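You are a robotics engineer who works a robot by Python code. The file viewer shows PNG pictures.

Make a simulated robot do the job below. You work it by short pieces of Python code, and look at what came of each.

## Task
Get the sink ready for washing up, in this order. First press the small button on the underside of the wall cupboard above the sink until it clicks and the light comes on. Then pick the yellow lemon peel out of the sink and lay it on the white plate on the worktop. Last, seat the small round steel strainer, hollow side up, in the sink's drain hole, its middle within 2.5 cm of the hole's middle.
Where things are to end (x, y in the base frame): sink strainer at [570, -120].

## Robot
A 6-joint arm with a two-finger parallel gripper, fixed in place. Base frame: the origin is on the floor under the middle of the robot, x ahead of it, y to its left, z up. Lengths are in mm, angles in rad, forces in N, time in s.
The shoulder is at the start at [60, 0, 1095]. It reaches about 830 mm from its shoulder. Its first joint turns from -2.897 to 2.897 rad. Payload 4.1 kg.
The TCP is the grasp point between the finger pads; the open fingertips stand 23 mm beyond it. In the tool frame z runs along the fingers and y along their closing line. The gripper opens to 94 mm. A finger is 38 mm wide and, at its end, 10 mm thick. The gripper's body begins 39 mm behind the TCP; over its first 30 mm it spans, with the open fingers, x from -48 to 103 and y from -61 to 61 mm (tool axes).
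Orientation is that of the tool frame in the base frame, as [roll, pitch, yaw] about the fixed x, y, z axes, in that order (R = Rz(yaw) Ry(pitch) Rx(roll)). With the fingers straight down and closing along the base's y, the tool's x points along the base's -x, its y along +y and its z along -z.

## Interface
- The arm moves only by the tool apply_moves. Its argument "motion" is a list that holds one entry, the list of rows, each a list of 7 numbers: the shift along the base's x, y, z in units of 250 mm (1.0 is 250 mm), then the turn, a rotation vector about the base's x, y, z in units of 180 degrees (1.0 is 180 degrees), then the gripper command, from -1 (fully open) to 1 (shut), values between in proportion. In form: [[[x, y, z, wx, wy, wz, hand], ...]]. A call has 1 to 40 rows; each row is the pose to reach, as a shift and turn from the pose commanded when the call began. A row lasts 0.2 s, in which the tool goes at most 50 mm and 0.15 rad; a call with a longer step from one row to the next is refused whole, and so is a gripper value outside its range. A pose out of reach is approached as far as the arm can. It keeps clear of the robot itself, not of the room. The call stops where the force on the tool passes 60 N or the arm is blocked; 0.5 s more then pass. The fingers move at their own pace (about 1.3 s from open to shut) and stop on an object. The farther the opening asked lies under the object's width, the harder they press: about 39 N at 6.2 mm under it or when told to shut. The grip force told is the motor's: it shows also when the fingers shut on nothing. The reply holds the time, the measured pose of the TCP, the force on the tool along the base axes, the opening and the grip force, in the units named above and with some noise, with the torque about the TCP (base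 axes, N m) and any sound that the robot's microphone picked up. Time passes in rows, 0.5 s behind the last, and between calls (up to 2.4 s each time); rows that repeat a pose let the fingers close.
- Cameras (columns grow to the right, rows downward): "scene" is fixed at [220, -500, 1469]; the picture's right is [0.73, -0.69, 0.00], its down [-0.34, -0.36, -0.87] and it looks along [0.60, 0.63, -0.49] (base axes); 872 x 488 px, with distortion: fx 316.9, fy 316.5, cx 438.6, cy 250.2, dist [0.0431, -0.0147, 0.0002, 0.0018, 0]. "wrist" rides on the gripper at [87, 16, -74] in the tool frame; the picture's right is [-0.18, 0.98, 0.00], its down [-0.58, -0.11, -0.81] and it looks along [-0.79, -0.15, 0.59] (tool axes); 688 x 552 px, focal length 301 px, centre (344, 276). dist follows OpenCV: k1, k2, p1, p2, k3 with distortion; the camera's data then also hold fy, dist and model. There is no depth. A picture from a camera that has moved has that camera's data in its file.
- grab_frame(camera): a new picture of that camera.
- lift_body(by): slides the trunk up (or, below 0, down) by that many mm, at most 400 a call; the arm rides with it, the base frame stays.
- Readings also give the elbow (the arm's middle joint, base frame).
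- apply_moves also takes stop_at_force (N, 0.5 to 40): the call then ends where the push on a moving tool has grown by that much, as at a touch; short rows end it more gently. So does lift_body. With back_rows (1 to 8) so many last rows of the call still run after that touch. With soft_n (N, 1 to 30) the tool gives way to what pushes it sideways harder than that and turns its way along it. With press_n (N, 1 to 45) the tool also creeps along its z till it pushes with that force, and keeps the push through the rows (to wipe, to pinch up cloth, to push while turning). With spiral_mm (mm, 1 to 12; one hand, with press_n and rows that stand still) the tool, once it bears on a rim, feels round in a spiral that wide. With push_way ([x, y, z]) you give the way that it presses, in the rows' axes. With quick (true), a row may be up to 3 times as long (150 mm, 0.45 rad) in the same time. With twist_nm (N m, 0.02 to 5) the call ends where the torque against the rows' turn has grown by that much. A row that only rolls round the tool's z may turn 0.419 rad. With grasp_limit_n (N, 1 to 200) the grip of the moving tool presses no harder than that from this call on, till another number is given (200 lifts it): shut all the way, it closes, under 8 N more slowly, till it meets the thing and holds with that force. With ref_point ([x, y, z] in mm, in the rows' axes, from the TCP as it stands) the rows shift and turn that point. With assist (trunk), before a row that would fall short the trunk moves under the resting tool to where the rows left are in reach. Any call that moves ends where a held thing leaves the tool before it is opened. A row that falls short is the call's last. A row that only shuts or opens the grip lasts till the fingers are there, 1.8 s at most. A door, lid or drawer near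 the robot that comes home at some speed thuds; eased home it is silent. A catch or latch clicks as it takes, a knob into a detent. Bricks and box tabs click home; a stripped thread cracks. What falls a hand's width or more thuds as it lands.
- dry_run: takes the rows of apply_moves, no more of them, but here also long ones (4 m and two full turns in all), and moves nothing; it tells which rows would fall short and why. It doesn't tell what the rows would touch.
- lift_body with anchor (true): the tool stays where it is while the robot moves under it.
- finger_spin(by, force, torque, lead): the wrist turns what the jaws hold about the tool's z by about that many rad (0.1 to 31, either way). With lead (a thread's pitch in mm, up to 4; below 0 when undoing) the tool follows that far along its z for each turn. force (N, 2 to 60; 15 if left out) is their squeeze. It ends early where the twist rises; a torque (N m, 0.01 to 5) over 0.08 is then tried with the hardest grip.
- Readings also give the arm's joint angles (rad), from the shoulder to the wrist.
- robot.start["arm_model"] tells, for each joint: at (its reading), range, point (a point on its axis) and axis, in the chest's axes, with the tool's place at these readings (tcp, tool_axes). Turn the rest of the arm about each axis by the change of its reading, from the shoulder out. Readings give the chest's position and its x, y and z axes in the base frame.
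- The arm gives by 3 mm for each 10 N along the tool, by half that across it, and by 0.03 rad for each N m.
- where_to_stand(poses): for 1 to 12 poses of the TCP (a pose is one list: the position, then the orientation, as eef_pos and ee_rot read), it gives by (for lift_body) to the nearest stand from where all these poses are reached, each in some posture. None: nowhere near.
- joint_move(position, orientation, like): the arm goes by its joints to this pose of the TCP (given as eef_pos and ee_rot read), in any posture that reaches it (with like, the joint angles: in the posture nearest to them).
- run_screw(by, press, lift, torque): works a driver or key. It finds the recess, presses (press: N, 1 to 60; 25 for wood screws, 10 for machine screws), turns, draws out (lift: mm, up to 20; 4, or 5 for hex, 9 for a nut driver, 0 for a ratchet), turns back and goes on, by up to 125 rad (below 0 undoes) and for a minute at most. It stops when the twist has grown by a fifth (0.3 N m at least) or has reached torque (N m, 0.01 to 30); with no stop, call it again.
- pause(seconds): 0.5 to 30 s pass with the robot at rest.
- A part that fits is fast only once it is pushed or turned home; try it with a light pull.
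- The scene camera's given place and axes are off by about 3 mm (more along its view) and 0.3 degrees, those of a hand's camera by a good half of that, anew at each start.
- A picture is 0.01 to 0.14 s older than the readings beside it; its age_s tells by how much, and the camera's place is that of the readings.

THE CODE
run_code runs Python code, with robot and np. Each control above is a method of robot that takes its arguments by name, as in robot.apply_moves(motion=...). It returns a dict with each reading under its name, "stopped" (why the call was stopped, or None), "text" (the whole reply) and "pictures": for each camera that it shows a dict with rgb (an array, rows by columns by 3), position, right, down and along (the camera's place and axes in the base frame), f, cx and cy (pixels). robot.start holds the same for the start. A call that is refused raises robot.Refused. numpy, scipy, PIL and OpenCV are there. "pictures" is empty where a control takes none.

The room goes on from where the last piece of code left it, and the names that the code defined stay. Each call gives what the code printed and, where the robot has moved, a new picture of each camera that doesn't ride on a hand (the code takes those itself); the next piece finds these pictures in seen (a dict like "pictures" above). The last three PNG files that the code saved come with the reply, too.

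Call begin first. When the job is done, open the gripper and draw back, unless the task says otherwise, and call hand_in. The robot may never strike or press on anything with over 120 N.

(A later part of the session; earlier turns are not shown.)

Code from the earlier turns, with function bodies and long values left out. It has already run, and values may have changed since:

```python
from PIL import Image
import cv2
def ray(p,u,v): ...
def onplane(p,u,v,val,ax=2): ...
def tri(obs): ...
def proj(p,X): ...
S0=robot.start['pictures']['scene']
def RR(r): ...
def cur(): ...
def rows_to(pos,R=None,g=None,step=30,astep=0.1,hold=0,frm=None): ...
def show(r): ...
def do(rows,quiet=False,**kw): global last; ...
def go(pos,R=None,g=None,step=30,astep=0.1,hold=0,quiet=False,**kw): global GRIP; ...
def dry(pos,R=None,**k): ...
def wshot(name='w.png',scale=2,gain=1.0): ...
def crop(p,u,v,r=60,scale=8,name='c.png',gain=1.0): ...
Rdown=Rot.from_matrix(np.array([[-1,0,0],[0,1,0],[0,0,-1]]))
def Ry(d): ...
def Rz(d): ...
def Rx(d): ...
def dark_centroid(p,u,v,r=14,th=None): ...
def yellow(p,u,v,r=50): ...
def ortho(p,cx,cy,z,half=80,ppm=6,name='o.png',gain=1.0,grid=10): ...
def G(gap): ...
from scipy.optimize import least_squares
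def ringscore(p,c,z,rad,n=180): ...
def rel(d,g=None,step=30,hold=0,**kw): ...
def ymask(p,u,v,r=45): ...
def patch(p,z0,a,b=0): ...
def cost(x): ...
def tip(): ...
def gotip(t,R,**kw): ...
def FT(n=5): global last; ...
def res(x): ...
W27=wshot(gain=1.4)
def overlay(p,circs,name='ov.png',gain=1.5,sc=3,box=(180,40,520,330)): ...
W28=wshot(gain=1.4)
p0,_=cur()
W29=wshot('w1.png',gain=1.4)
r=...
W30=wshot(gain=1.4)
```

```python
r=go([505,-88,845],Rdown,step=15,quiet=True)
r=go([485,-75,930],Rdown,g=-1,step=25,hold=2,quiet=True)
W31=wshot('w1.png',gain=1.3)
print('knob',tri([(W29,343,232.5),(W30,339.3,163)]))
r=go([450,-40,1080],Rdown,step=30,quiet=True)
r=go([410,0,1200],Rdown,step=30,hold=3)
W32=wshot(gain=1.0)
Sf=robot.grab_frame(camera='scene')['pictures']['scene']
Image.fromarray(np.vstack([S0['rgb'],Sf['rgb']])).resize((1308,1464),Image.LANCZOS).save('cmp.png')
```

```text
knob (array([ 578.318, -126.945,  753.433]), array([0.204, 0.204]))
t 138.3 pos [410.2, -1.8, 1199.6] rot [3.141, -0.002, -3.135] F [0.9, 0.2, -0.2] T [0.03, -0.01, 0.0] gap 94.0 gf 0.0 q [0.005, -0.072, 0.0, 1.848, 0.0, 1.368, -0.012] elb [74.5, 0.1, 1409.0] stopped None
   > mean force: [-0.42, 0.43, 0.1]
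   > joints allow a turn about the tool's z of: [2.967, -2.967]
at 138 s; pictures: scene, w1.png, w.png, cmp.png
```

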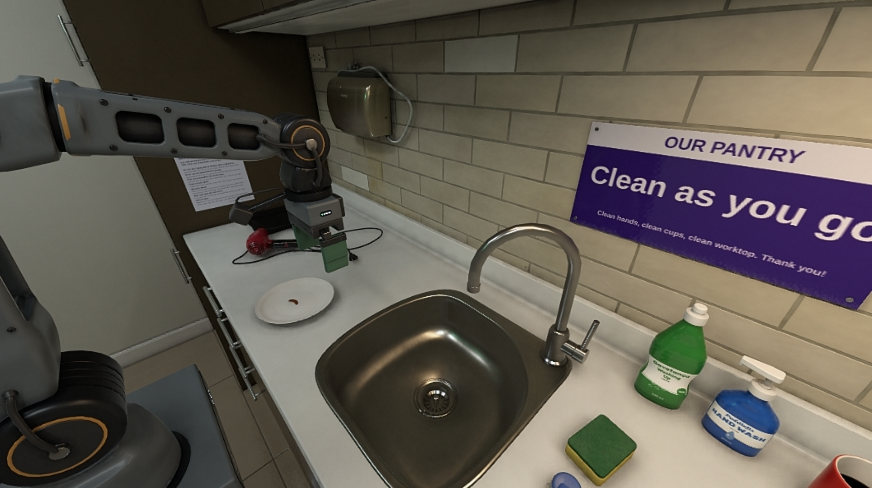

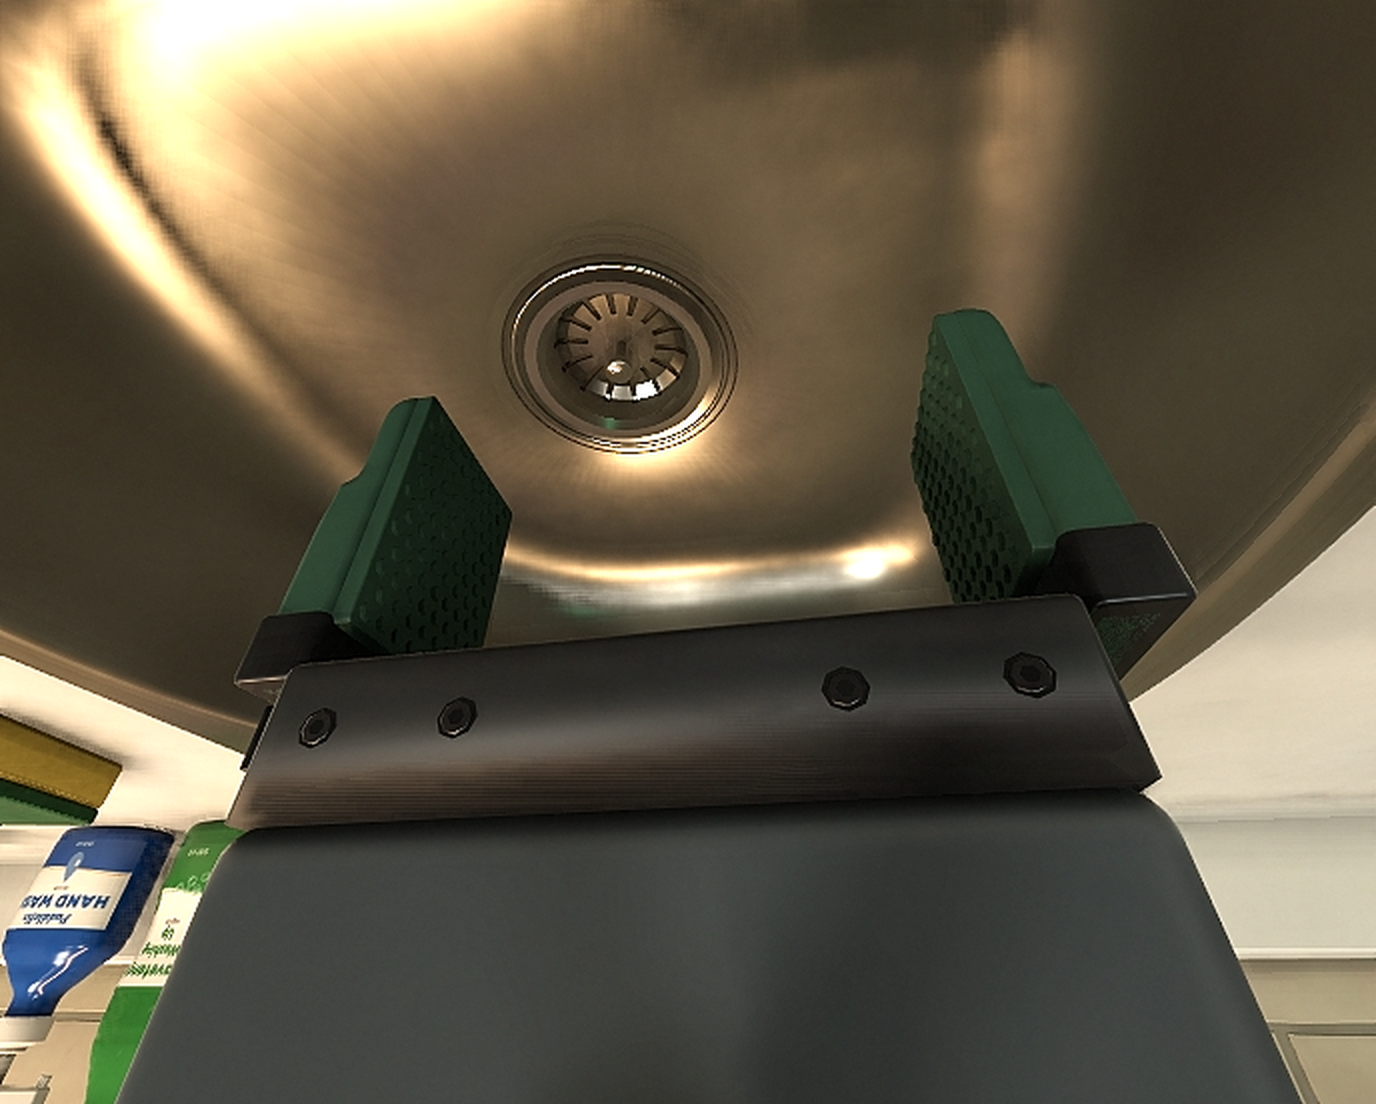

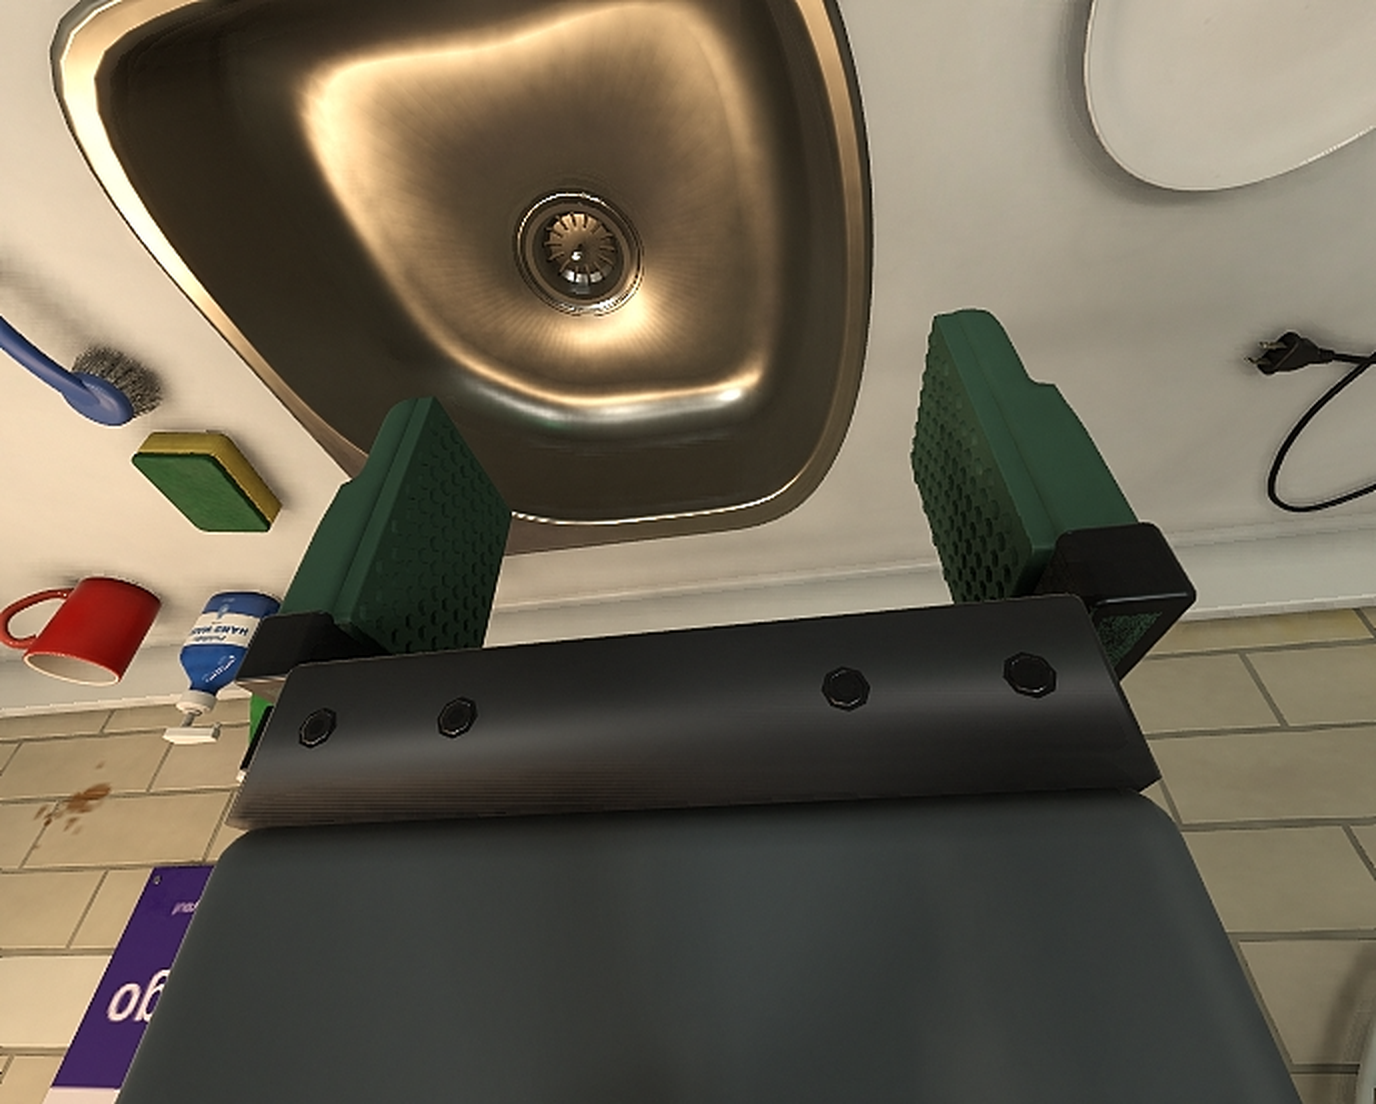

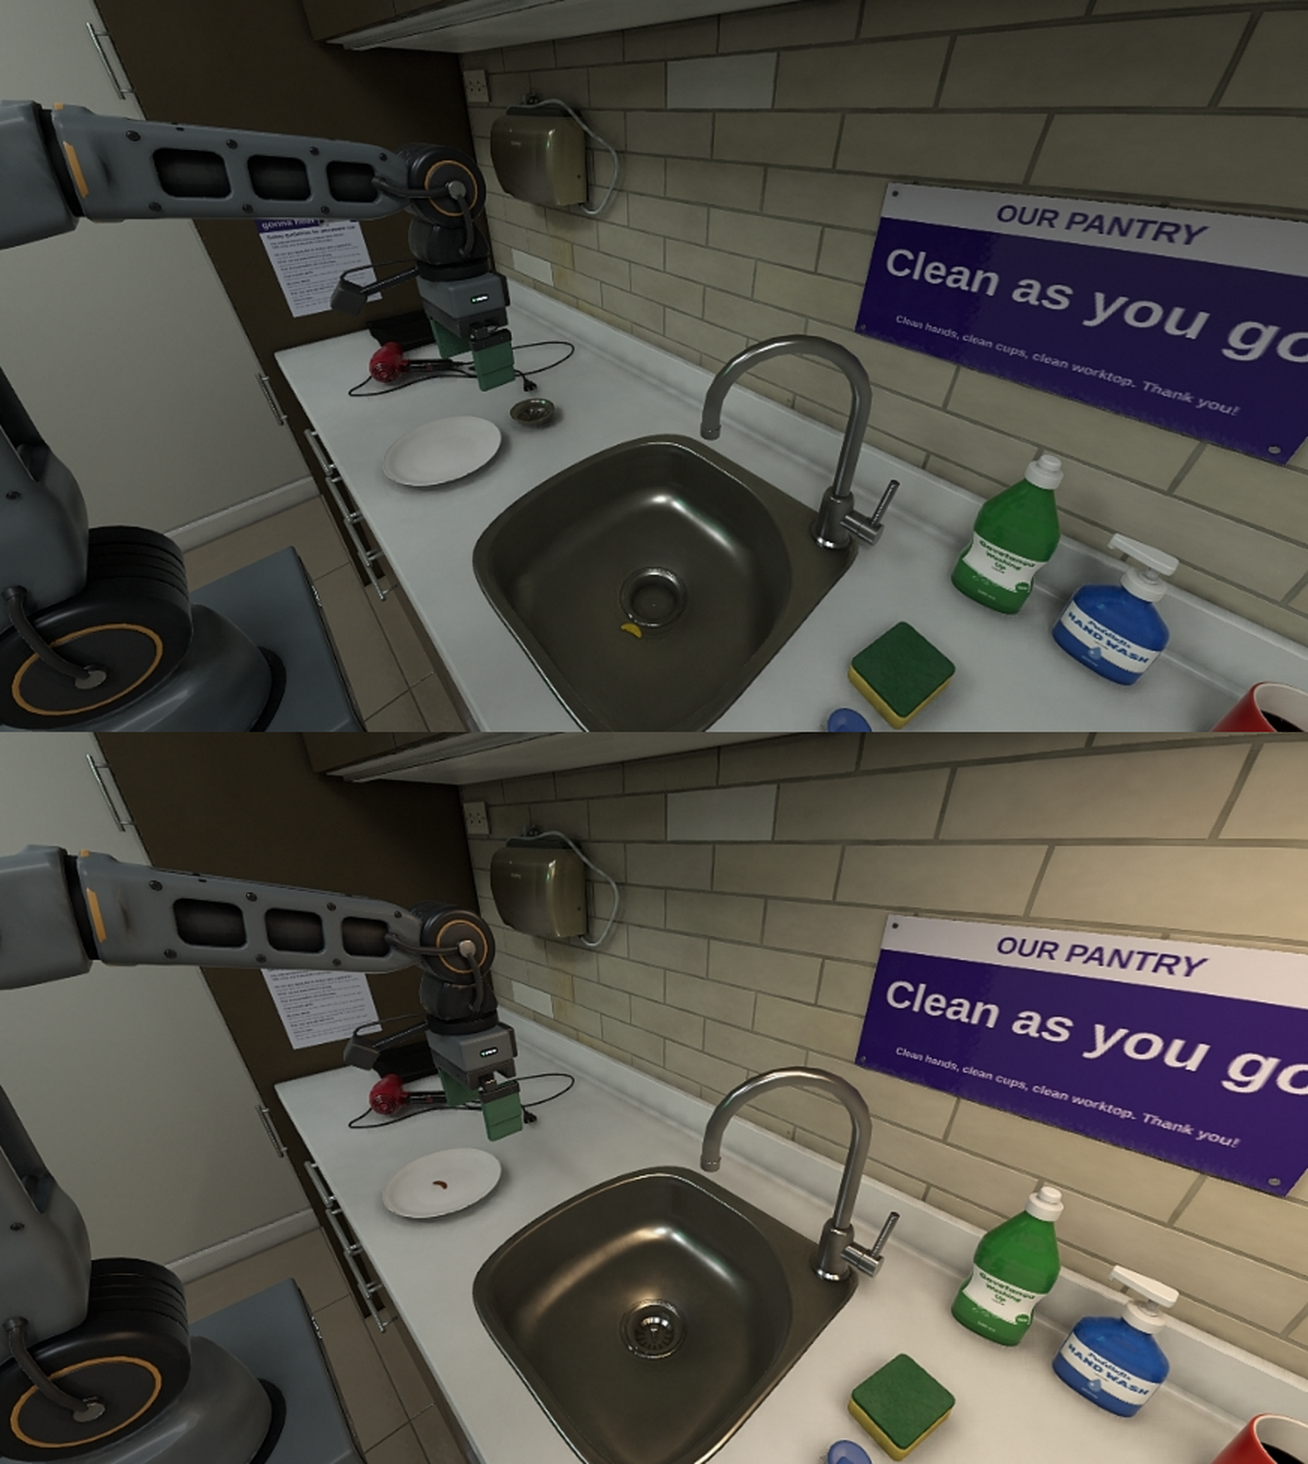

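```python
print('knob',tri([(W29,343,232.5),(W30,339.3,163),(W31,309.5,184.5),(W32,288.5,128.5)]))
def fit(p,l,z):
    P_=np.array([onplane(p,u/2-.25,v/2-.25,z)[:2] for u,v in l])
    return least_squares(lambda x:np.hypot(*(P_-x[:2]).T)-x[2],[570,-125,50]).x
print('drain ring',fit(W30,[(448,262),(917,255),(683,41),(690,479),(515,102),(850,98),(515,412),(860,408)],763))
print('strainer rim',fit(W30,[(497,285),(862,285),(680,119),(680,453),(548,168),(812,168)],761))
```

```text
knob (array([ 571.876, -126.059,  760.118]), array([0.274, 1.855, 1.4  , 0.341]))
drain ring [ 572.052 -124.105   56.523]
strainer rim [ 573.139 -125.272   45.235]
at 138 s; pictures: none, as the robot has not moved
```

Request:
hand_in()

```text
Handed in.
```

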